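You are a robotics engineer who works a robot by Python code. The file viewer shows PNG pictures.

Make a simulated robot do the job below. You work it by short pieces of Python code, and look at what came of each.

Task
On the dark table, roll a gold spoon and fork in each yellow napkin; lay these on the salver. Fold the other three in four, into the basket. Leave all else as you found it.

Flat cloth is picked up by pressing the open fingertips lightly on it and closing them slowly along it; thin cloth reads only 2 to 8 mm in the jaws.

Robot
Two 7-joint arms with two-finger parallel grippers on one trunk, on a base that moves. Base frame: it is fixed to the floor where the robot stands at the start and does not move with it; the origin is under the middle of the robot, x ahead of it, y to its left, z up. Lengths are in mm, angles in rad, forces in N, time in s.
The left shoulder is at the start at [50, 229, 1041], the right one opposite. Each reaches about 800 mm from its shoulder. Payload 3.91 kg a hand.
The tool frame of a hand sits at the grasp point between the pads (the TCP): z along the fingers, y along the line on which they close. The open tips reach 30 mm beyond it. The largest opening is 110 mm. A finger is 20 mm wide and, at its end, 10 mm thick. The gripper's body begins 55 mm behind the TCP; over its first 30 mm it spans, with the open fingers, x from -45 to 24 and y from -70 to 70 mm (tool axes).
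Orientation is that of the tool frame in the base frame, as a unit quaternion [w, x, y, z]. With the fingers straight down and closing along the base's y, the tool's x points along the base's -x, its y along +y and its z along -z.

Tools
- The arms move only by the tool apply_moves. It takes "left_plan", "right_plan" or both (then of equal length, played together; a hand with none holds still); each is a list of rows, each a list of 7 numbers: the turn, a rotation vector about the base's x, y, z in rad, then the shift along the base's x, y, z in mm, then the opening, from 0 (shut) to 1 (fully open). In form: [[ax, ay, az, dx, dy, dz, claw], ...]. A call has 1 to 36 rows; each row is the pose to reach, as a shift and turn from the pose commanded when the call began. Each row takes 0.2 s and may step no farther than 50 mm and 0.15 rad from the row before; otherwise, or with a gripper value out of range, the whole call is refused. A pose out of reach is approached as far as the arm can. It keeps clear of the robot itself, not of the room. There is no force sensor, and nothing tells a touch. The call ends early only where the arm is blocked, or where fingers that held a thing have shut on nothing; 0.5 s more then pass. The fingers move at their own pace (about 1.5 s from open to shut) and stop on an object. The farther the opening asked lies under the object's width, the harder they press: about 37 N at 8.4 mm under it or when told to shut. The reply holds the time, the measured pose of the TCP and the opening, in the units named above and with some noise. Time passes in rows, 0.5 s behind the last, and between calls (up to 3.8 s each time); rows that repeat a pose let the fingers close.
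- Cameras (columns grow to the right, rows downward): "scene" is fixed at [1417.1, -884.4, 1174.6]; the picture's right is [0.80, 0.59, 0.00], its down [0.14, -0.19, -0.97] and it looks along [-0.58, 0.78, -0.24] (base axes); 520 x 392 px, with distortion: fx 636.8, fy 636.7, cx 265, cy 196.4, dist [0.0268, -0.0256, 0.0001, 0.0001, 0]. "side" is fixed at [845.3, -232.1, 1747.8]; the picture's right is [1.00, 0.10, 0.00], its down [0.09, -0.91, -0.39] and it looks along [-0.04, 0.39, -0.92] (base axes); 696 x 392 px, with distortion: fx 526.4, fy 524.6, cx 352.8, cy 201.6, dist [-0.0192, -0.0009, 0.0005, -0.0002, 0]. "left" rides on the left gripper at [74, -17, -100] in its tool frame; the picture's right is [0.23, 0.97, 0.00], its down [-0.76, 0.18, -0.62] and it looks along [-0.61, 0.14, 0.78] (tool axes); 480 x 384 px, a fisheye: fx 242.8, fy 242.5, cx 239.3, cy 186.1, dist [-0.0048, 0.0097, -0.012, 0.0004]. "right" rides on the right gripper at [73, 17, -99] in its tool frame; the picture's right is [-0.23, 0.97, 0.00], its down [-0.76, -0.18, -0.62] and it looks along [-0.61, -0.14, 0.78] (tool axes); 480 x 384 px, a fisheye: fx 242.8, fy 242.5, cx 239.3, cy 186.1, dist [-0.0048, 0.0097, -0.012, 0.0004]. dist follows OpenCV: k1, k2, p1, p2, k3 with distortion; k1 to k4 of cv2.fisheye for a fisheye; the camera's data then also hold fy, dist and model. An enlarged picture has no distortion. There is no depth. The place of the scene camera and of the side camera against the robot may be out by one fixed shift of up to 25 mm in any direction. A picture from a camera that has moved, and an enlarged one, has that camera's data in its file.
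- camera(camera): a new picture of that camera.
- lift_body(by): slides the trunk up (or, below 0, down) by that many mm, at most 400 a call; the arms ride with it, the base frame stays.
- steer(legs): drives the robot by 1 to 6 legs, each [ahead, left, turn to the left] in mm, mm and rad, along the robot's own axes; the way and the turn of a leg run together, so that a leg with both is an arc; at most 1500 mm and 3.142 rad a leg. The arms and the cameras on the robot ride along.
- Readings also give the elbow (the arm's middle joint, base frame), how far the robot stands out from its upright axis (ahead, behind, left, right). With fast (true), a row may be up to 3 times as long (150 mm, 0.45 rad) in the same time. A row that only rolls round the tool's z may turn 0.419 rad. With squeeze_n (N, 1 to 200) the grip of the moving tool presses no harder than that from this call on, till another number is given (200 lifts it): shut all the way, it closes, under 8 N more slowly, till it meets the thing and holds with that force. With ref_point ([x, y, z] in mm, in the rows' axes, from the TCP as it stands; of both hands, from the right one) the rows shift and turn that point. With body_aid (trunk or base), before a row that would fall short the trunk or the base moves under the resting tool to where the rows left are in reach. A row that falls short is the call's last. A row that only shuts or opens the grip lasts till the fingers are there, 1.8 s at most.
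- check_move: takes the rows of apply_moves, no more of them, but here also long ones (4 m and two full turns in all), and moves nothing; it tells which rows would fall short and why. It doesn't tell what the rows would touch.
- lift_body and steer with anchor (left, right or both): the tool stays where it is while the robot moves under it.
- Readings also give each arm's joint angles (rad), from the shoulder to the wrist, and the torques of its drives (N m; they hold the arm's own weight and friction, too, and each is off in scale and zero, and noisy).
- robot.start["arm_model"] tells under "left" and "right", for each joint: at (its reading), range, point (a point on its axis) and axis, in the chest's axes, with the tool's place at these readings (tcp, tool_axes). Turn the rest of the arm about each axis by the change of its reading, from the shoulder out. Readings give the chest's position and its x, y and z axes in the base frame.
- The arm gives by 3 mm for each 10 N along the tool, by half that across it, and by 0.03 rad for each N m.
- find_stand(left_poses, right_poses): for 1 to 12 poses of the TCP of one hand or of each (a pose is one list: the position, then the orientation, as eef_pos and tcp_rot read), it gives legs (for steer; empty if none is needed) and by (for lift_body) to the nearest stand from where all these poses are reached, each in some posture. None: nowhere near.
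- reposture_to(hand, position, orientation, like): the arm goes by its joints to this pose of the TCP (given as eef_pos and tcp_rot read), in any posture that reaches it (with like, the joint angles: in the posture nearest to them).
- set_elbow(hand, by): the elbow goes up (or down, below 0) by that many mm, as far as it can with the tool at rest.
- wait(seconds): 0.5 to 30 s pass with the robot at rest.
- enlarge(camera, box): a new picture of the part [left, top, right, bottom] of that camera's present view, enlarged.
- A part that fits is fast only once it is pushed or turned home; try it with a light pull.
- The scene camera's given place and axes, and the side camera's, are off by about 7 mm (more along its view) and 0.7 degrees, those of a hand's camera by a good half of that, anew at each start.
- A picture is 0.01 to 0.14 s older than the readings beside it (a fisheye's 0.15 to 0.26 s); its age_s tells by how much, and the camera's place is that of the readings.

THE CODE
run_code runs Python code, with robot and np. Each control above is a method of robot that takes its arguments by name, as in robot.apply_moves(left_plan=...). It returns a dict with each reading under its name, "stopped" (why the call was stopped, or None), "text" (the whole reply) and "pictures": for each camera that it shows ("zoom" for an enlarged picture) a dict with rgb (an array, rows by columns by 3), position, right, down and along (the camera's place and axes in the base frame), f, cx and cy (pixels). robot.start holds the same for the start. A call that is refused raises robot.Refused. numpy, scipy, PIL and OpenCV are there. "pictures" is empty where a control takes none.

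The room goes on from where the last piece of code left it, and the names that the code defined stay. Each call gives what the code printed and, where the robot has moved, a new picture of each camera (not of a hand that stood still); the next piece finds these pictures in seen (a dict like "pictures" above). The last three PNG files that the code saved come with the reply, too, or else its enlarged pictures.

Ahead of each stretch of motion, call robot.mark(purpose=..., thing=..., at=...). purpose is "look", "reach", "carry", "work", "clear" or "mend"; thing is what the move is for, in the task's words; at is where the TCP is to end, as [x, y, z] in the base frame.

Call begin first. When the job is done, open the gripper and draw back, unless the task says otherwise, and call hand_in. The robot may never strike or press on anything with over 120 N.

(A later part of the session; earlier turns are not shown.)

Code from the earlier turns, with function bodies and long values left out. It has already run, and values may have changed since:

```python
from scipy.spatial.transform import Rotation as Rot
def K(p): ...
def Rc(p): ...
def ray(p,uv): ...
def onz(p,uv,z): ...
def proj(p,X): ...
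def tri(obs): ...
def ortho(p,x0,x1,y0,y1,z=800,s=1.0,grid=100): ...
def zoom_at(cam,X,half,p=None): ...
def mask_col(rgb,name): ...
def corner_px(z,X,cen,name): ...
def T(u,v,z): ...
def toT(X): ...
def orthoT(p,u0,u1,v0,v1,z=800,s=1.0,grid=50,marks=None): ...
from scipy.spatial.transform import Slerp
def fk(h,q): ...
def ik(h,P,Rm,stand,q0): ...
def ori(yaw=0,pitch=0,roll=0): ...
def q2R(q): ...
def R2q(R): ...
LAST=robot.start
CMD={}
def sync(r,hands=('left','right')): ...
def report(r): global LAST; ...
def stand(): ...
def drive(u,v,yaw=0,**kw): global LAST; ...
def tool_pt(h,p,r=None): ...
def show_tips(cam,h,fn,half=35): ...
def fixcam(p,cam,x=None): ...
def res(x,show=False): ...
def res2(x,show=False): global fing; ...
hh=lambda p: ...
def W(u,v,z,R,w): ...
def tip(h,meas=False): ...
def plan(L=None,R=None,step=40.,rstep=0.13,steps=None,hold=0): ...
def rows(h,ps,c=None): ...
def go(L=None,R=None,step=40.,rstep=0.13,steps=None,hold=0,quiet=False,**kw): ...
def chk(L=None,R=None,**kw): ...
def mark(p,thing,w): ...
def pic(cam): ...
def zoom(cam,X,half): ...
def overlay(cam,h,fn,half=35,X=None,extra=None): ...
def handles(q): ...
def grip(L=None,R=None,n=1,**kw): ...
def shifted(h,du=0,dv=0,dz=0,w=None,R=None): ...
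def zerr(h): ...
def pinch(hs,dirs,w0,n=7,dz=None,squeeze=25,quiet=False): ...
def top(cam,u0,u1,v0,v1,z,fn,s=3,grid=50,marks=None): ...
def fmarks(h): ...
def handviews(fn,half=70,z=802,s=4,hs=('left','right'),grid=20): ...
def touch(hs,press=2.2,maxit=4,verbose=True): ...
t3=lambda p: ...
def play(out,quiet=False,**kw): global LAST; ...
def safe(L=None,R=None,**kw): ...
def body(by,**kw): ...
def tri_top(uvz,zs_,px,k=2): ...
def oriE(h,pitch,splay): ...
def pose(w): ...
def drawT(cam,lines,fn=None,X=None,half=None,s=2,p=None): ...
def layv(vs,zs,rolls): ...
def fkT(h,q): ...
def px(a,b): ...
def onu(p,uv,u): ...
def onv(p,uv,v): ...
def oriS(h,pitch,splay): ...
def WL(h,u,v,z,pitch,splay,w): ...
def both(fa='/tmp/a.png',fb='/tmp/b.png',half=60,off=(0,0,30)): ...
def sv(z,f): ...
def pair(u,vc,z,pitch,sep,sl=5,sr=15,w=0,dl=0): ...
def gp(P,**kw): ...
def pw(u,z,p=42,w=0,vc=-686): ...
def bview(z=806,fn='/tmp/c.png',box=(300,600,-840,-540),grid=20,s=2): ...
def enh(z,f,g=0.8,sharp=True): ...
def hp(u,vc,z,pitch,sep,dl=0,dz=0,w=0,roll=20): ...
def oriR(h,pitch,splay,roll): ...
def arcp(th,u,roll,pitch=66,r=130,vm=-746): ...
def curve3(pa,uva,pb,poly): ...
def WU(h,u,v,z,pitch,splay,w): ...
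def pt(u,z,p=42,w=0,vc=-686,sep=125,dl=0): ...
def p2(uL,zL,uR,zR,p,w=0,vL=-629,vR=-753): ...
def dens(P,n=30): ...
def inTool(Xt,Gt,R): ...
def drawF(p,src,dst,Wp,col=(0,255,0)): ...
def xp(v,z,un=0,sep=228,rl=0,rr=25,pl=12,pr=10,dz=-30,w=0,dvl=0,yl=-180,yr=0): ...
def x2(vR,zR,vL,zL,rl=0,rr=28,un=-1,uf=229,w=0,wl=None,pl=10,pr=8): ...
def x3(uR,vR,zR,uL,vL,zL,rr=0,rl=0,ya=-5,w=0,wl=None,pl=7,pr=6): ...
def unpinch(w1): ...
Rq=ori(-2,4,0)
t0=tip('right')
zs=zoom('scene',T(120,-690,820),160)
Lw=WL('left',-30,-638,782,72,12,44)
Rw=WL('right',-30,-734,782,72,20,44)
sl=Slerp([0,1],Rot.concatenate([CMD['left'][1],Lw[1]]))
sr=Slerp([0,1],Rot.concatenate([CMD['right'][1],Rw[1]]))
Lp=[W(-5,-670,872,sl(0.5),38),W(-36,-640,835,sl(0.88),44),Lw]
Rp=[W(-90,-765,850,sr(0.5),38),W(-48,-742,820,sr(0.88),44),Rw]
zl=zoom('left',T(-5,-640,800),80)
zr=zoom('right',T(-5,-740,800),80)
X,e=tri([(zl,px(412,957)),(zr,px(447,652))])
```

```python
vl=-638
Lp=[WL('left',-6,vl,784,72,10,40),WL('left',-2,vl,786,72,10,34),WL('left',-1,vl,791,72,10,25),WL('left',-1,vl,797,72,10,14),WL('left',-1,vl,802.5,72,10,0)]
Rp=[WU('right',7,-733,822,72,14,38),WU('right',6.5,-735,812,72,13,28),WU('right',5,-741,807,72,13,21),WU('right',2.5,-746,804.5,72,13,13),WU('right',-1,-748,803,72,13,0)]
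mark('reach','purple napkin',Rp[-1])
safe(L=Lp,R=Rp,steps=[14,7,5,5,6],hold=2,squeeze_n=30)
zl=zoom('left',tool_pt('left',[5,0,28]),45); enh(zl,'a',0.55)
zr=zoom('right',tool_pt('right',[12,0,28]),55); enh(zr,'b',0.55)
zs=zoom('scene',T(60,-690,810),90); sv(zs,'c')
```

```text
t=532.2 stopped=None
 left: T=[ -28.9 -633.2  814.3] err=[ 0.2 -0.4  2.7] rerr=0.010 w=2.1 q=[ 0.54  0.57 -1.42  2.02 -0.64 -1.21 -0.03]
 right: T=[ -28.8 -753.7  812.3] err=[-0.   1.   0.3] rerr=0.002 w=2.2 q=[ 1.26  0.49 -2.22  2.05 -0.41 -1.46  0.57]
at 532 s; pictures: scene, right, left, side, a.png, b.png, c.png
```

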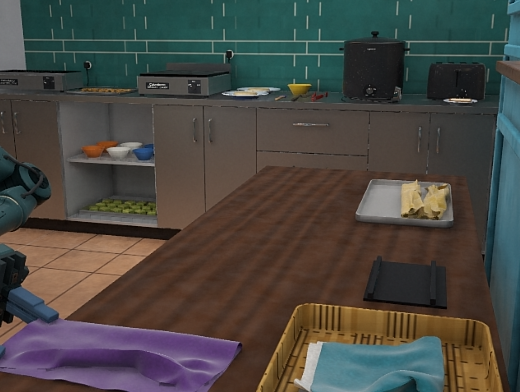

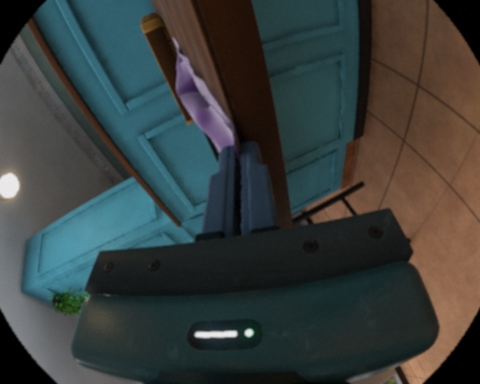

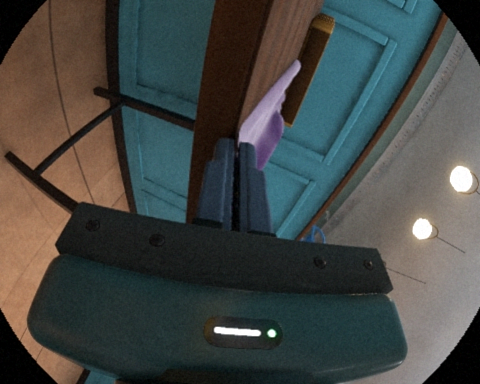

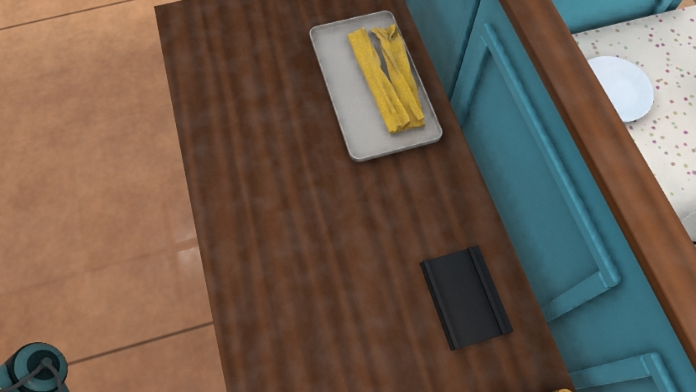

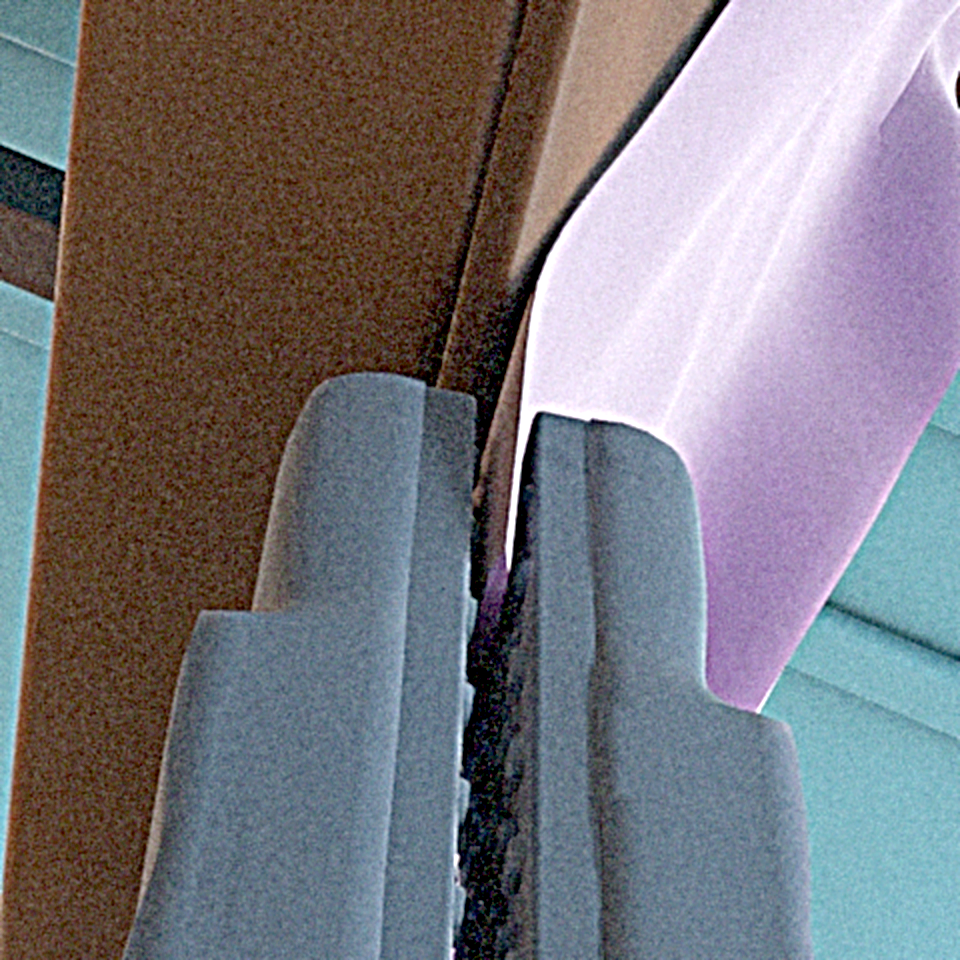

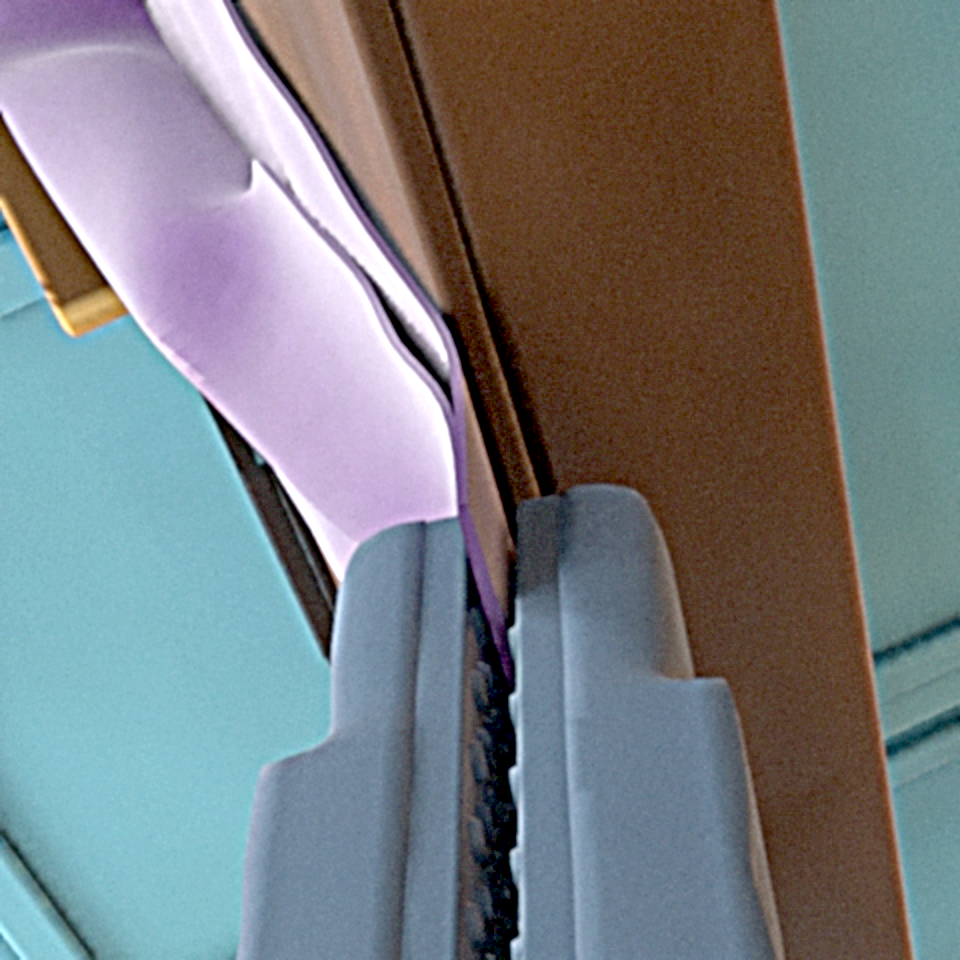

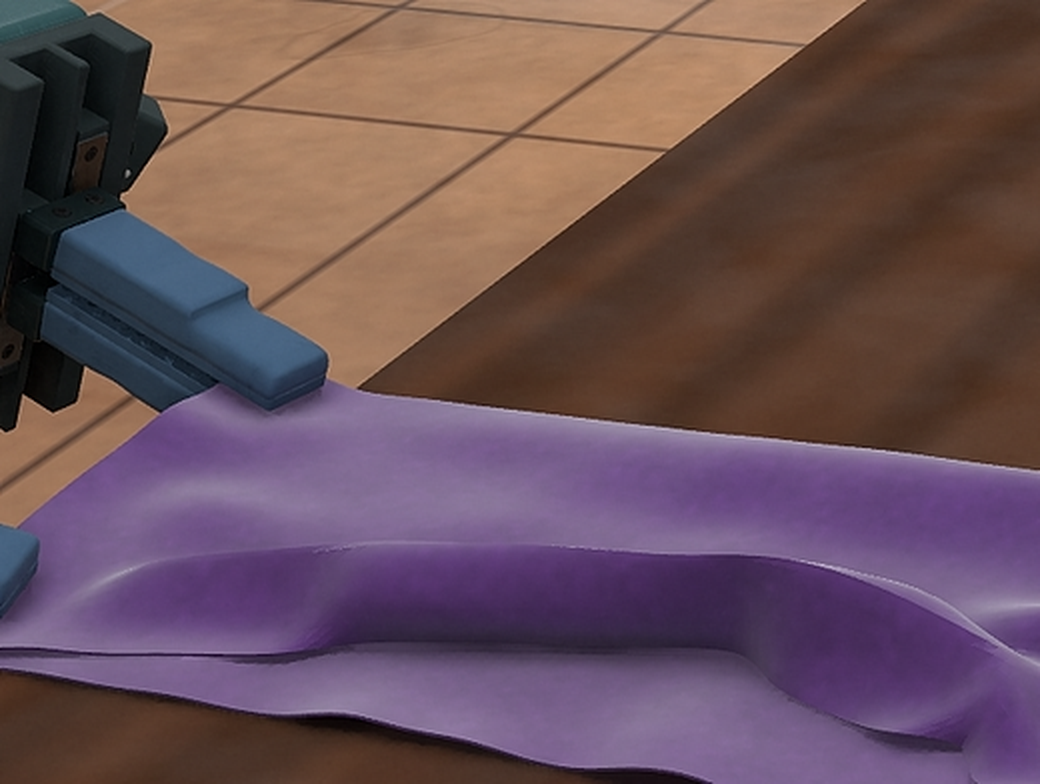

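```python
def pq(u,z,p=42,w=0,vc=-680,sep=111,dl=0): return pair(u,vc,z,p,sep,sl=10,sr=14,dl=dl,w=w)
P=[pq(-1,815,71,vc=-693,sep=110),pq(10,840,66,vc=-692),pq(35,910,56,vc=-690),pq(45,1000,47,vc=-686),pq(25,1075,42,vc=-682),pq(15,1115,42)]
mark('carry','purple napkin',P[-1][1])
gp(P,steps=[10,20,30,35,35,30],hold=2)
zs=zoom('scene',T(20,-686,970),190); sv(zs,'a')
zr=zoom('right',T(25,-745,930),110); enh(zr,'b',0.55)
zl=zoom('left',T(25,-660,900),70); enh(zl,'c',0.55)
```

```text
t=535.3 stopped=None
 left: T=[  -6.2 -620.8 1137.4] err=[-1.4 -1.5  0.4] rerr=0.008 w=2.1 q=[ 1.5   0.47 -0.96  2.07  1.05 -1.84 -0.31]
 right: T=[  -5.2 -741.3 1138.4] err=[-0.7  1.5  1.8] rerr=0.012 w=2.2 q=[ 2.17  0.63 -1.7   2.07  1.4  -1.19 -0.12]
at 537 s; pictures: scene, right, left, side, a.png, b.png, c.png
```

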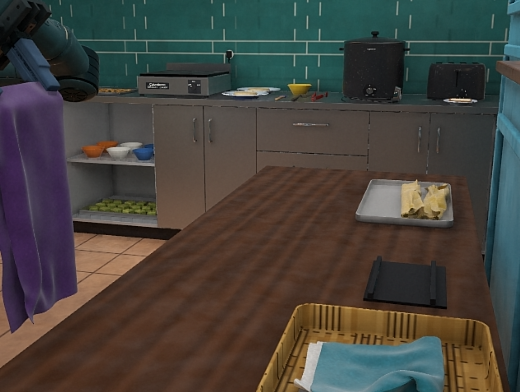

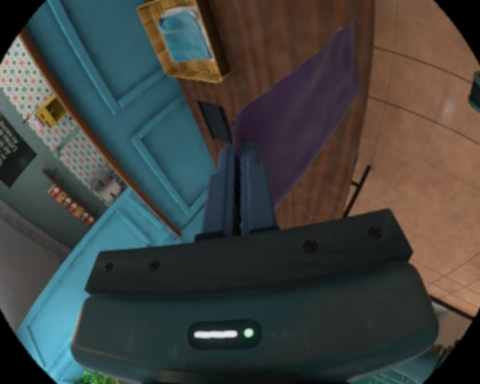

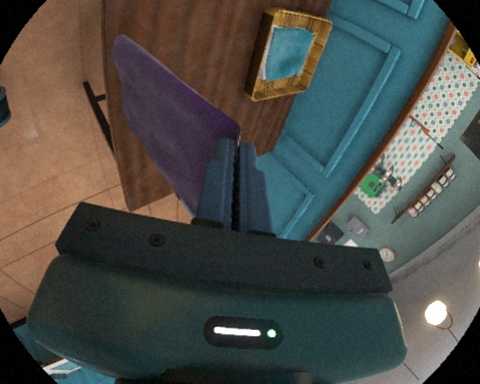

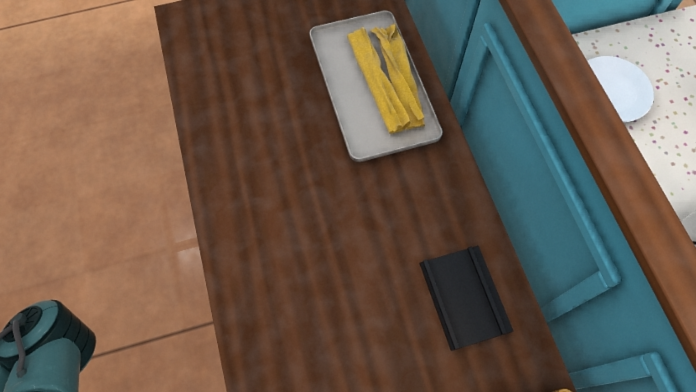

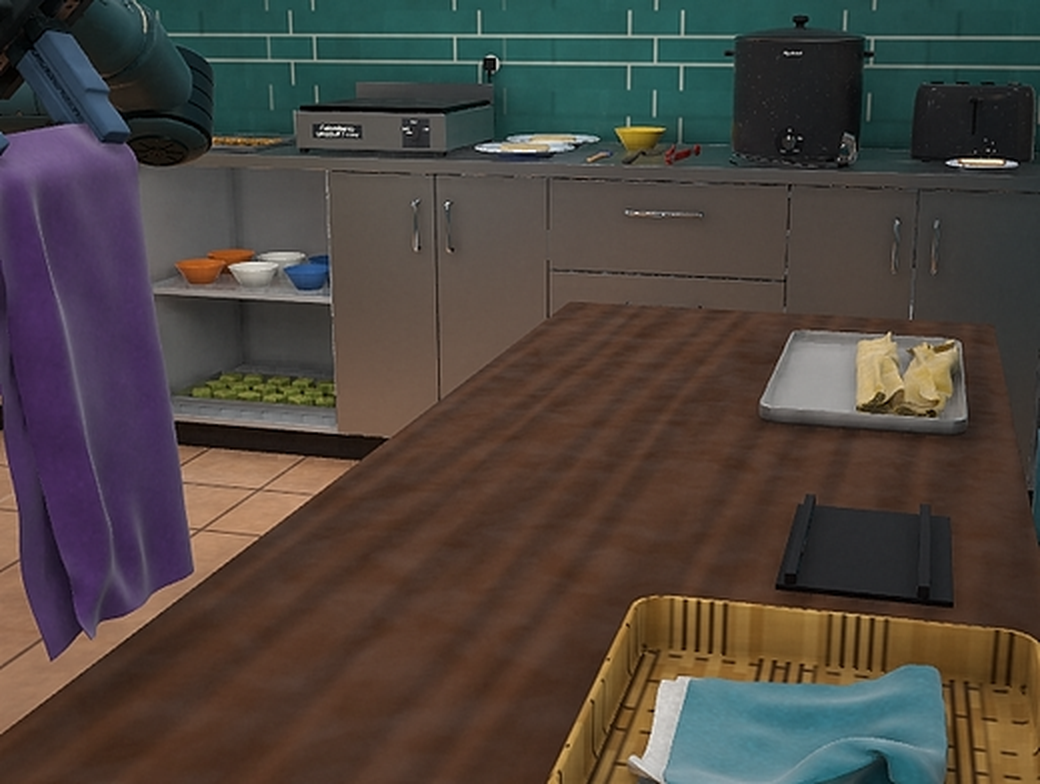

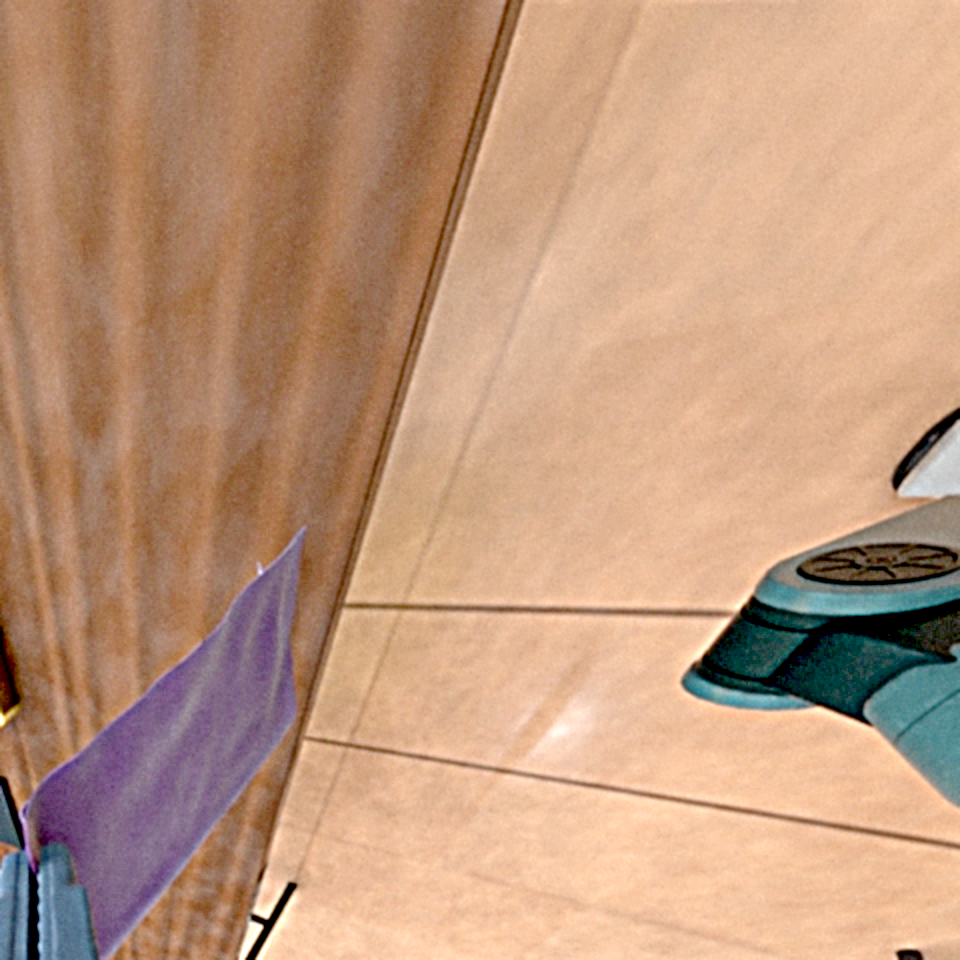

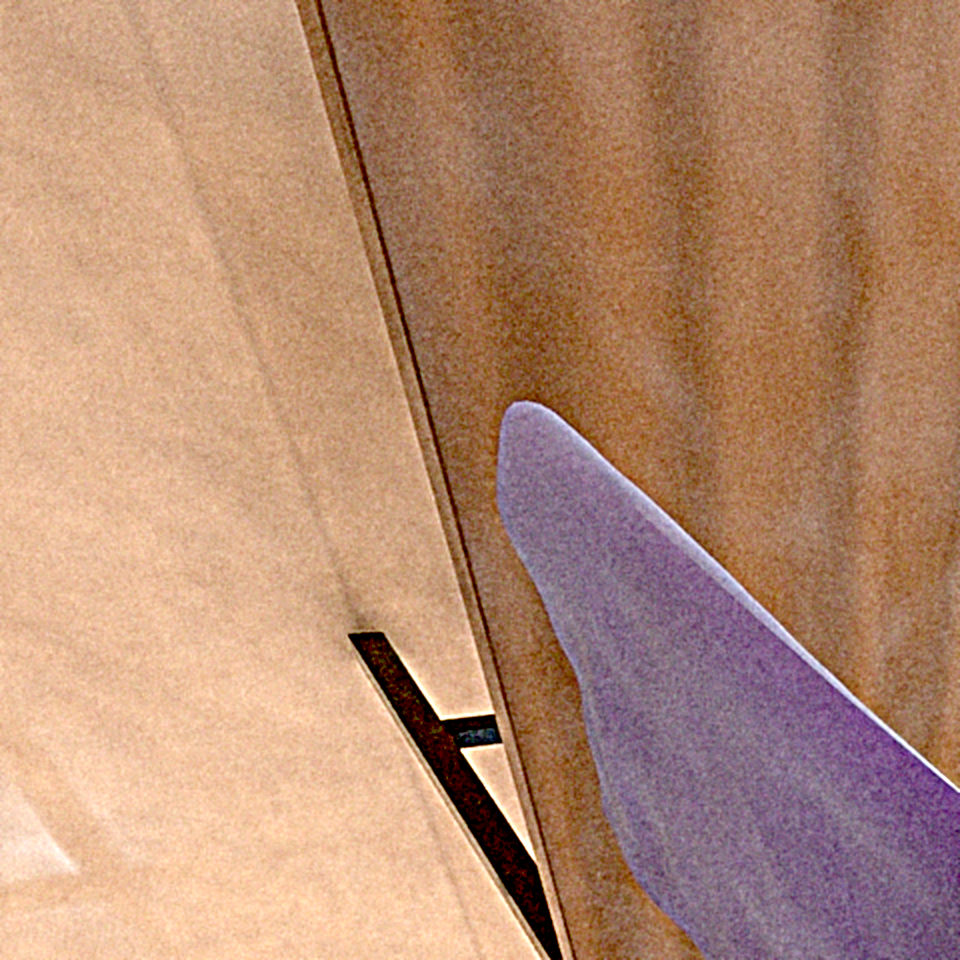

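```python
zs=zoom('scene',T(30,-700,880),75); enh(zs,'a',0.6)
zr=zoom('right',T(25,-745,860),40); enh(zr,'b',0.55)
zq=zoom('right',tool_pt('right',[15,0,35]),40); enh(zq,'c',0.55)
```

```text
at 538 s; pictures: a.png, b.png, c.png
```

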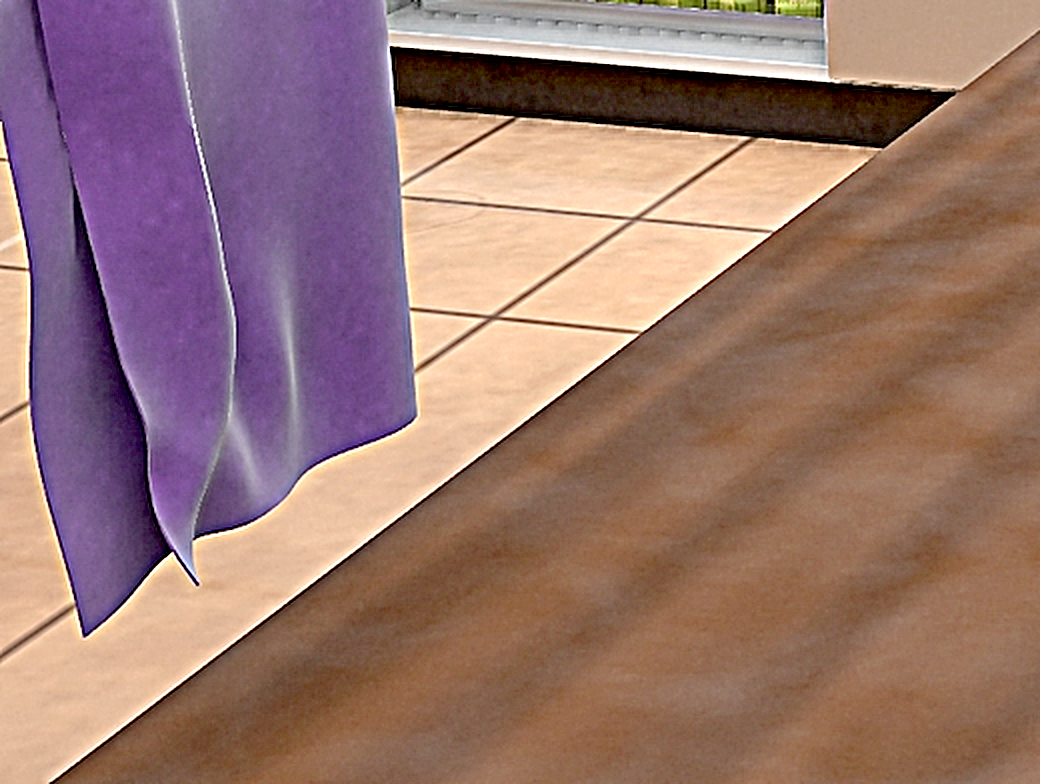

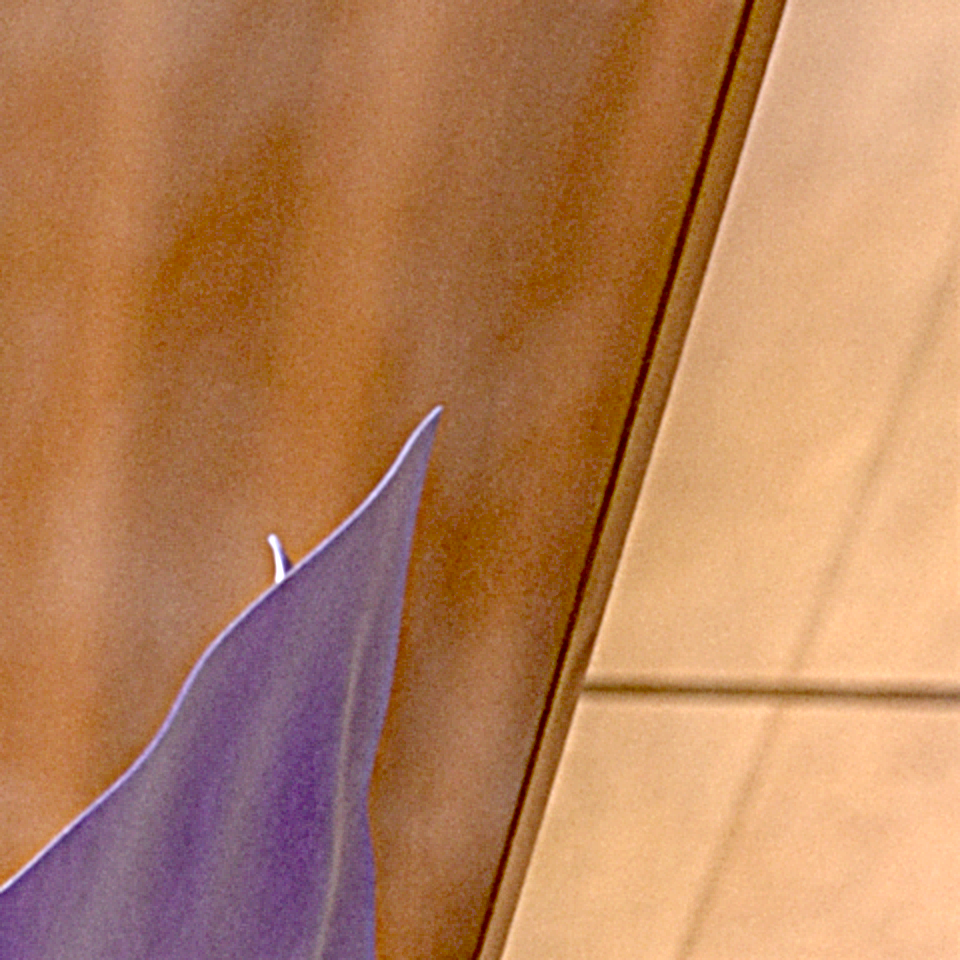

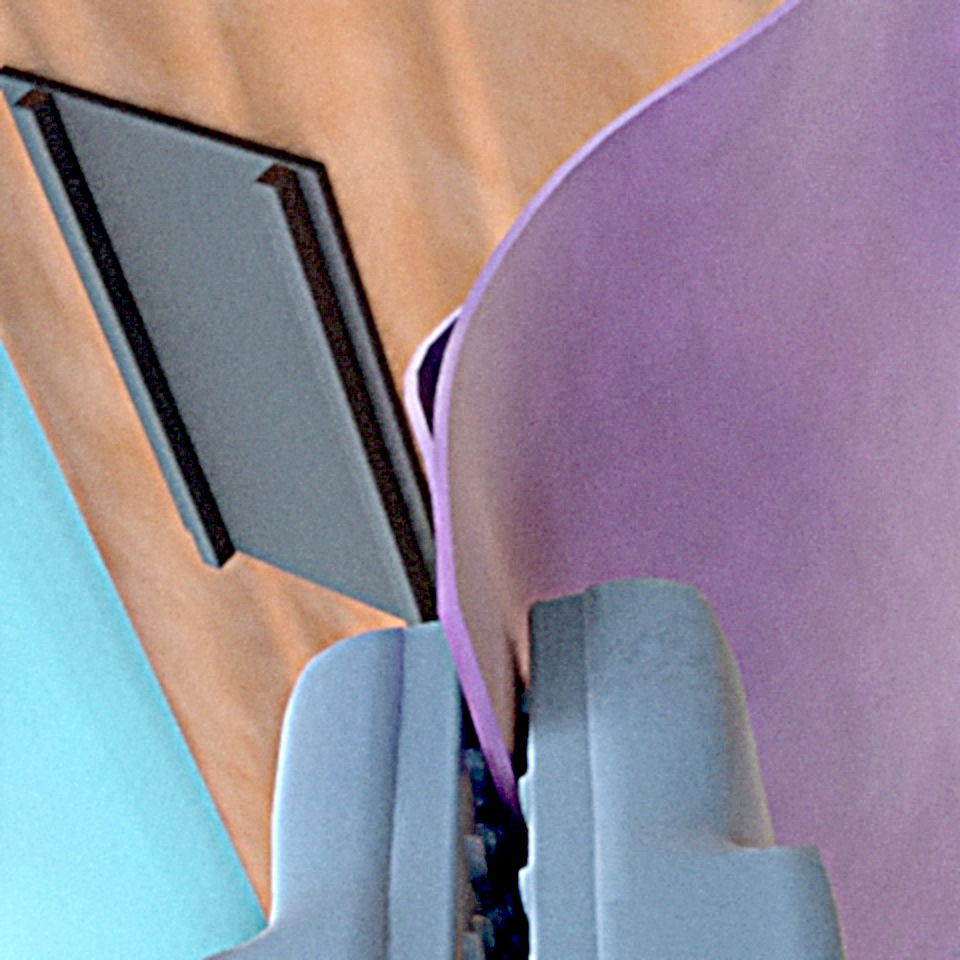

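```python
for a,b in (((85,635),(440,408)),((198,584),(272,537))):
    X,e=tri([(zs,px(*a)),(zr,px(*b))]); print(toT(X).round(1),e.round(1))
def pq(u,z,p=42,w=0,vc=-680,sep=109,dl=0): return pair(u,vc,z,p,sep,sl=10,sr=14,dl=dl,w=w)
P=[pq(22,1082),pq(50,1052),pq(85,1026)]
mark('carry','purple napkin',pq(345,1026)[1])
gp(P,step=25,quiet=True)
drive(-208,-686)
sync(LAST)
print(tip('left'),tip('right'))
zs=zoom('scene',T(290,-686,880),170); sv(zs,'a')
bview(803,'/tmp/c.png',box=(150,600,-840,-540))
```

```text
[  25.3 -755.4  844.8] [1.7 1.7]
[  45.9 -741.7  853.7] [1.7 1.7]
t=541.4 stopped=None
 left: T=[ 319.  -623.  1047.4] err=[0. 0. 0.] rerr=0.000 w=2.1 q=[ 1.38  0.52 -1.15  1.92  0.87 -1.53 -0.4 ]
 right: T=[ 319.6 -743.7 1048.3] err=[0. 0. 0.] rerr=0.000 w=2.2 q=[ 1.97  0.57 -1.84  1.92  1.16 -1.02 -0.13]
stand (array([-212.92, -685.4 ]), np.float64(-0.020276916583897606))
[ 338.76 -628.33 1025.47] [ 339.11 -736.45 1026.73]
at 542 s; pictures: scene, right, left, side, a.png, c.png
```

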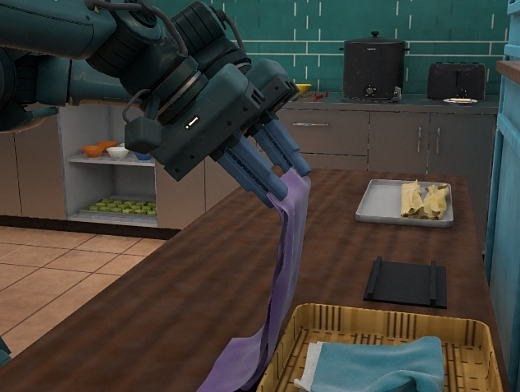

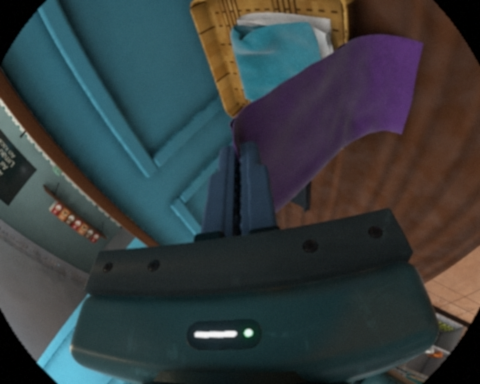

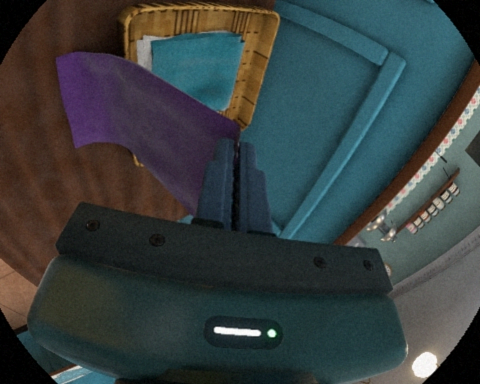

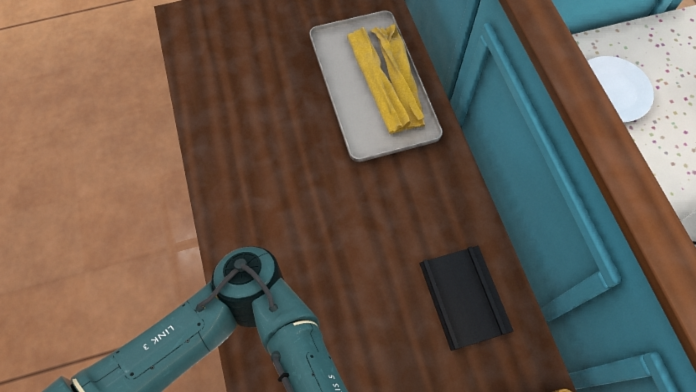

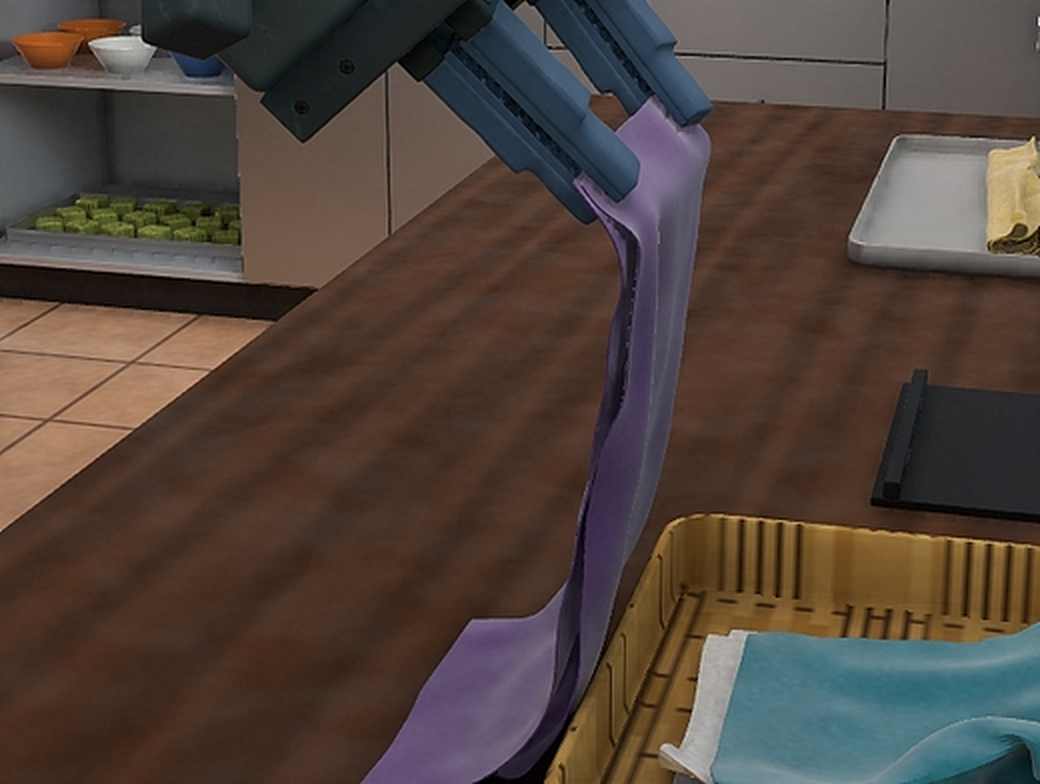

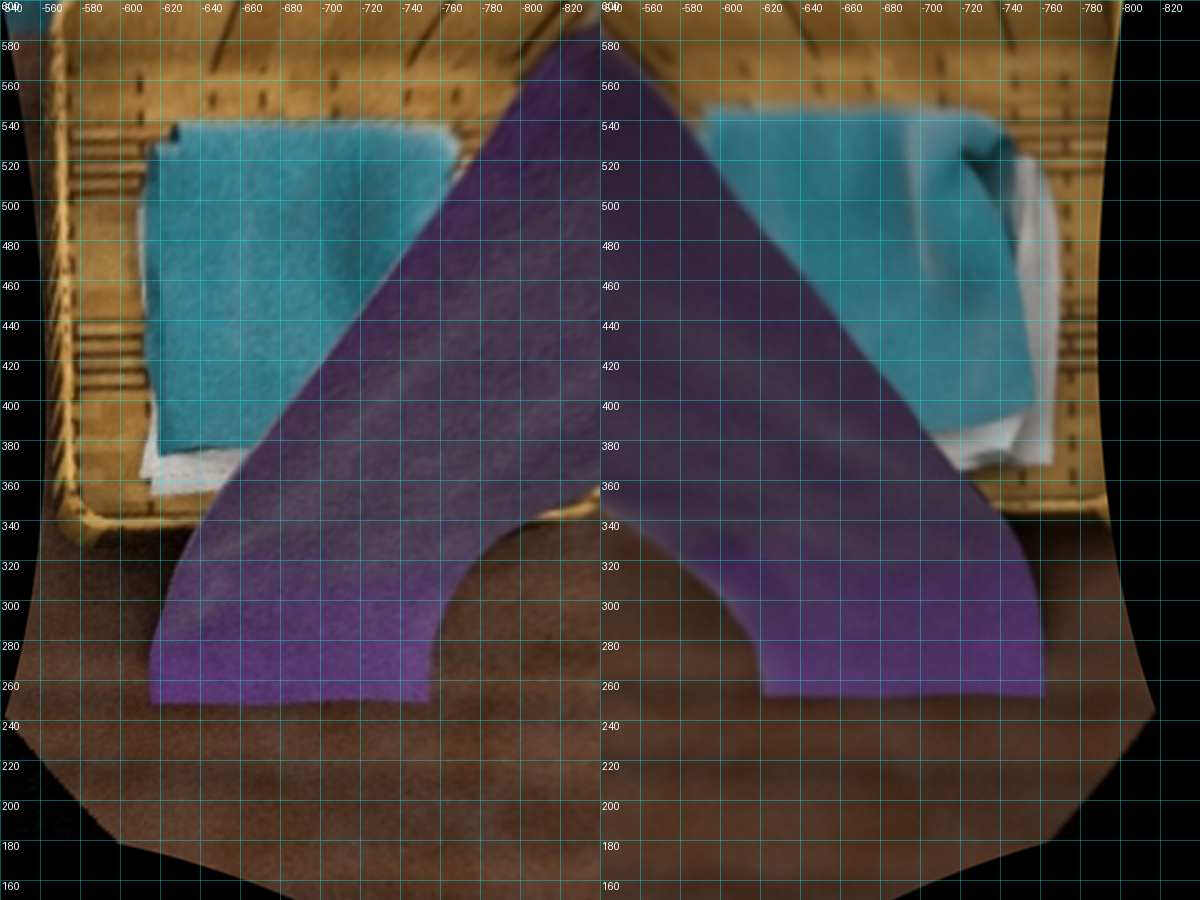

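```python
zs=zoom('scene',T(295,-745,825),50); enh(zs,'a',0.5)
zr=zoom('right',T(285,-752,812),42); enh(zr,'b',0.5)
```

```text
at 542 s; pictures: a.png, b.png
```

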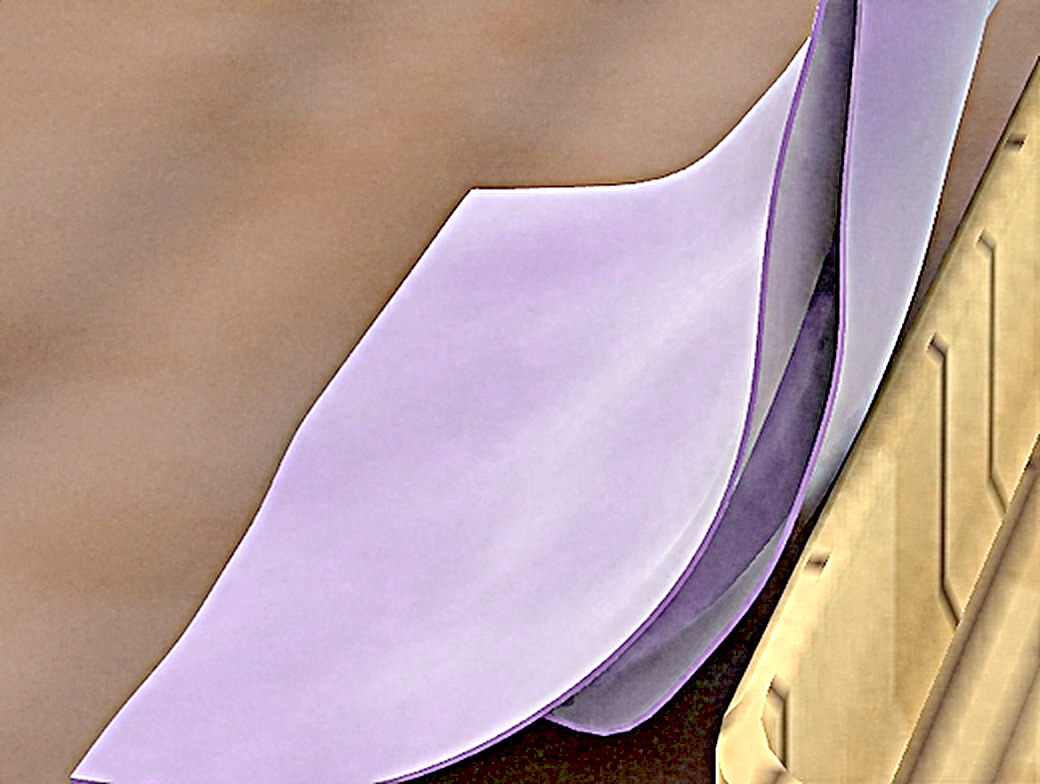

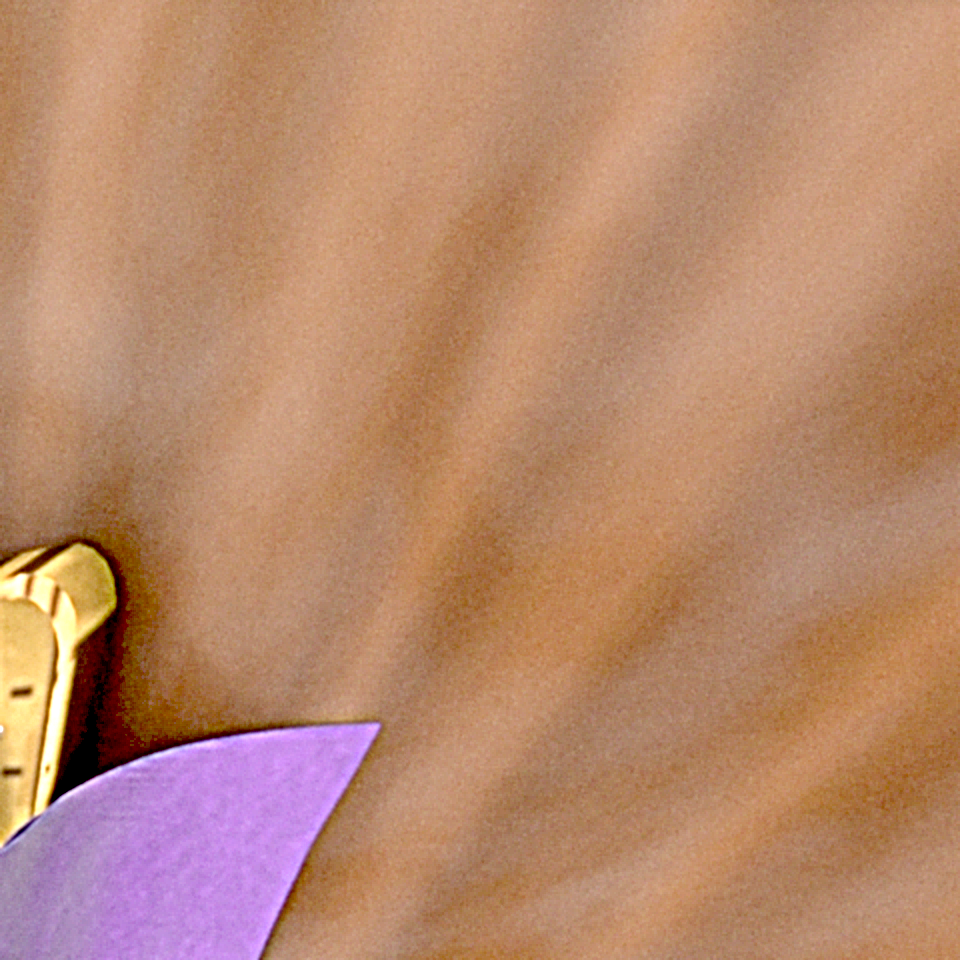

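```python
for uv in [(72,777),(400,778),(545,715),(600,735),(650,715)]:
    print(uv,[toT(onz(zs,px(*uv),z)).round(1) for z in (801,806,812)])
for uv in [(720,640),(790,535),(830,400),(843,250),(700,550),(755,400),(775,200)]:
    print(uv,[onv(zs,px(*uv),v).round(1) for v in (-740,-750,-760)])
zr=zoom('right',T(325,-752,880),60); enh(zr,'b',0.5)
zs2=zoom('scene',T(325,-745,900),110); enh(zs2,'a',0.55)
```

```text
(72, 777) [array([ 249. , -759.9,  801. ]), array([ 252.1, -767.6,  806. ]), array([ 255.8, -776.8,  812. ])]
(400, 778) [array([ 282.7, -751.1,  801. ]), array([ 285.3, -758.9,  806. ]), array([ 288.5, -768.2,  812. ])]
(545, 715) [array([ 293.9, -735.2,  801. ]), array([ 296.4, -743.1,  806. ]), array([ 299.4, -752.7,  812. ])]
(600, 735) [array([ 300.8, -737.5,  801. ]), array([ 303.2, -745.4,  806. ]), array([ 306.1, -754.9,  812. ])]
(650, 715) [array([ 304.9, -732.2,  801. ]), array([ 307.2, -740.2,  806. ]), array([ 310. , -749.8,  812. ])]
(720, 640) [array([ 314.9, -740. ,  815.9]), array([ 317.7, -750. ,  822. ]), array([ 320.5, -760. ,  828.1])]
(790, 535) [array([ 322.6, -740. ,  829.4]), array([ 325.3, -750. ,  835.3]), array([ 327.9, -760. ,  841.1])]
(830, 400) [array([ 326.9, -740. ,  845.7]), array([ 329.5, -750. ,  851.3]), array([ 332.1, -760. ,  856.8])]
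(843, 250) [array([ 328.2, -740. ,  863. ]), array([ 330.8, -750. ,  868.3]), array([ 333.4, -760. ,  873.6])]
(700, 550) [array([ 312.7, -740. ,  826.2]), array([ 315.6, -750. ,  832.1]), array([ 318.4, -760. ,  838. ])]
(755, 400) [array([ 318.8, -740. ,  844.5]), array([ 321.5, -750. ,  850.1]), array([ 324.2, -760. ,  855.7])]
(775, 200) [array([ 320.9, -740. ,  867.7]), array([ 323.6, -750. ,  873. ]), array([ 326.3, -760. ,  878.2])]
at 542 s; pictures: b.png, a.png
```

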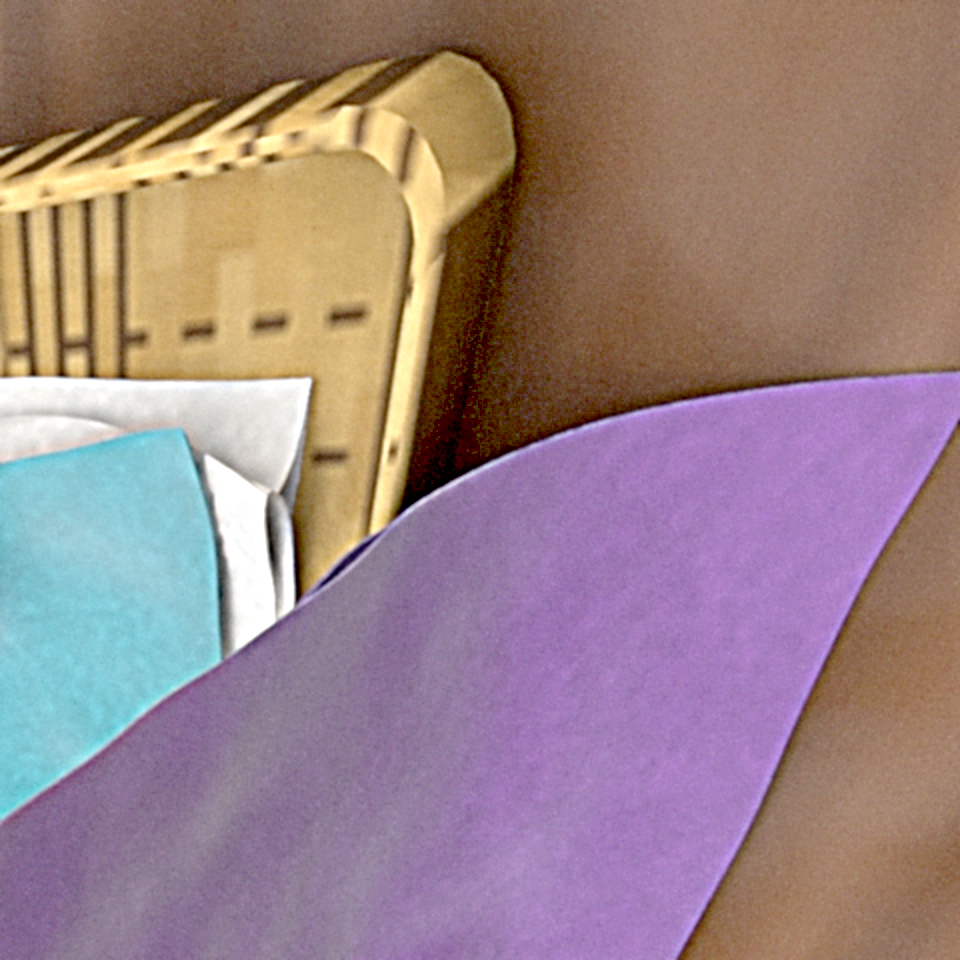

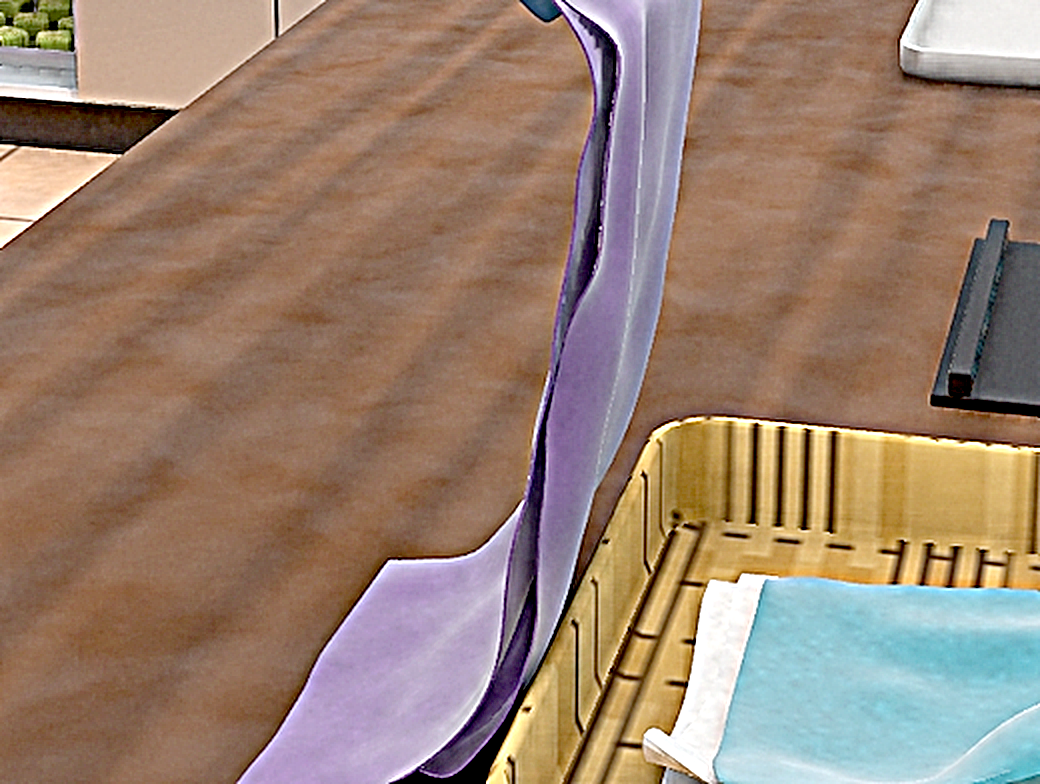

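```python
P=[pq(395,1020,vc=-681),pq(445,1006,vc=-680),pq(482,1000,vc=-680)]
mark('carry','purple napkin',pq(504,946)[1])
gp(P,steps=[25,25,20])
zs=zoom('scene',T(370,-740,860),70); enh(zs,'a',0.55)
zr=zoom('right',T(350,-745,845),50); enh(zr,'b',0.55)
bview(840,'/tmp/c.png')
```

```text
t=544.3 stopped=None
 left: T=[ 461.3 -620.3 1022.4] err=[-0.9  0.   0.4] rerr=0.005 w=2.1 q=[ 1.4   0.33 -1.17  1.28  0.87 -1.23 -0.75]
 right: T=[ 461.7 -741.9 1021.6] err=[-0.8 -0.1 -0. ] rerr=0.003 w=2.2 q=[ 1.79  0.35 -1.83  1.26  1.34 -0.83 -0.58]
at 544 s; pictures: scene, right, left, side, a.png, b.png, c.png
```

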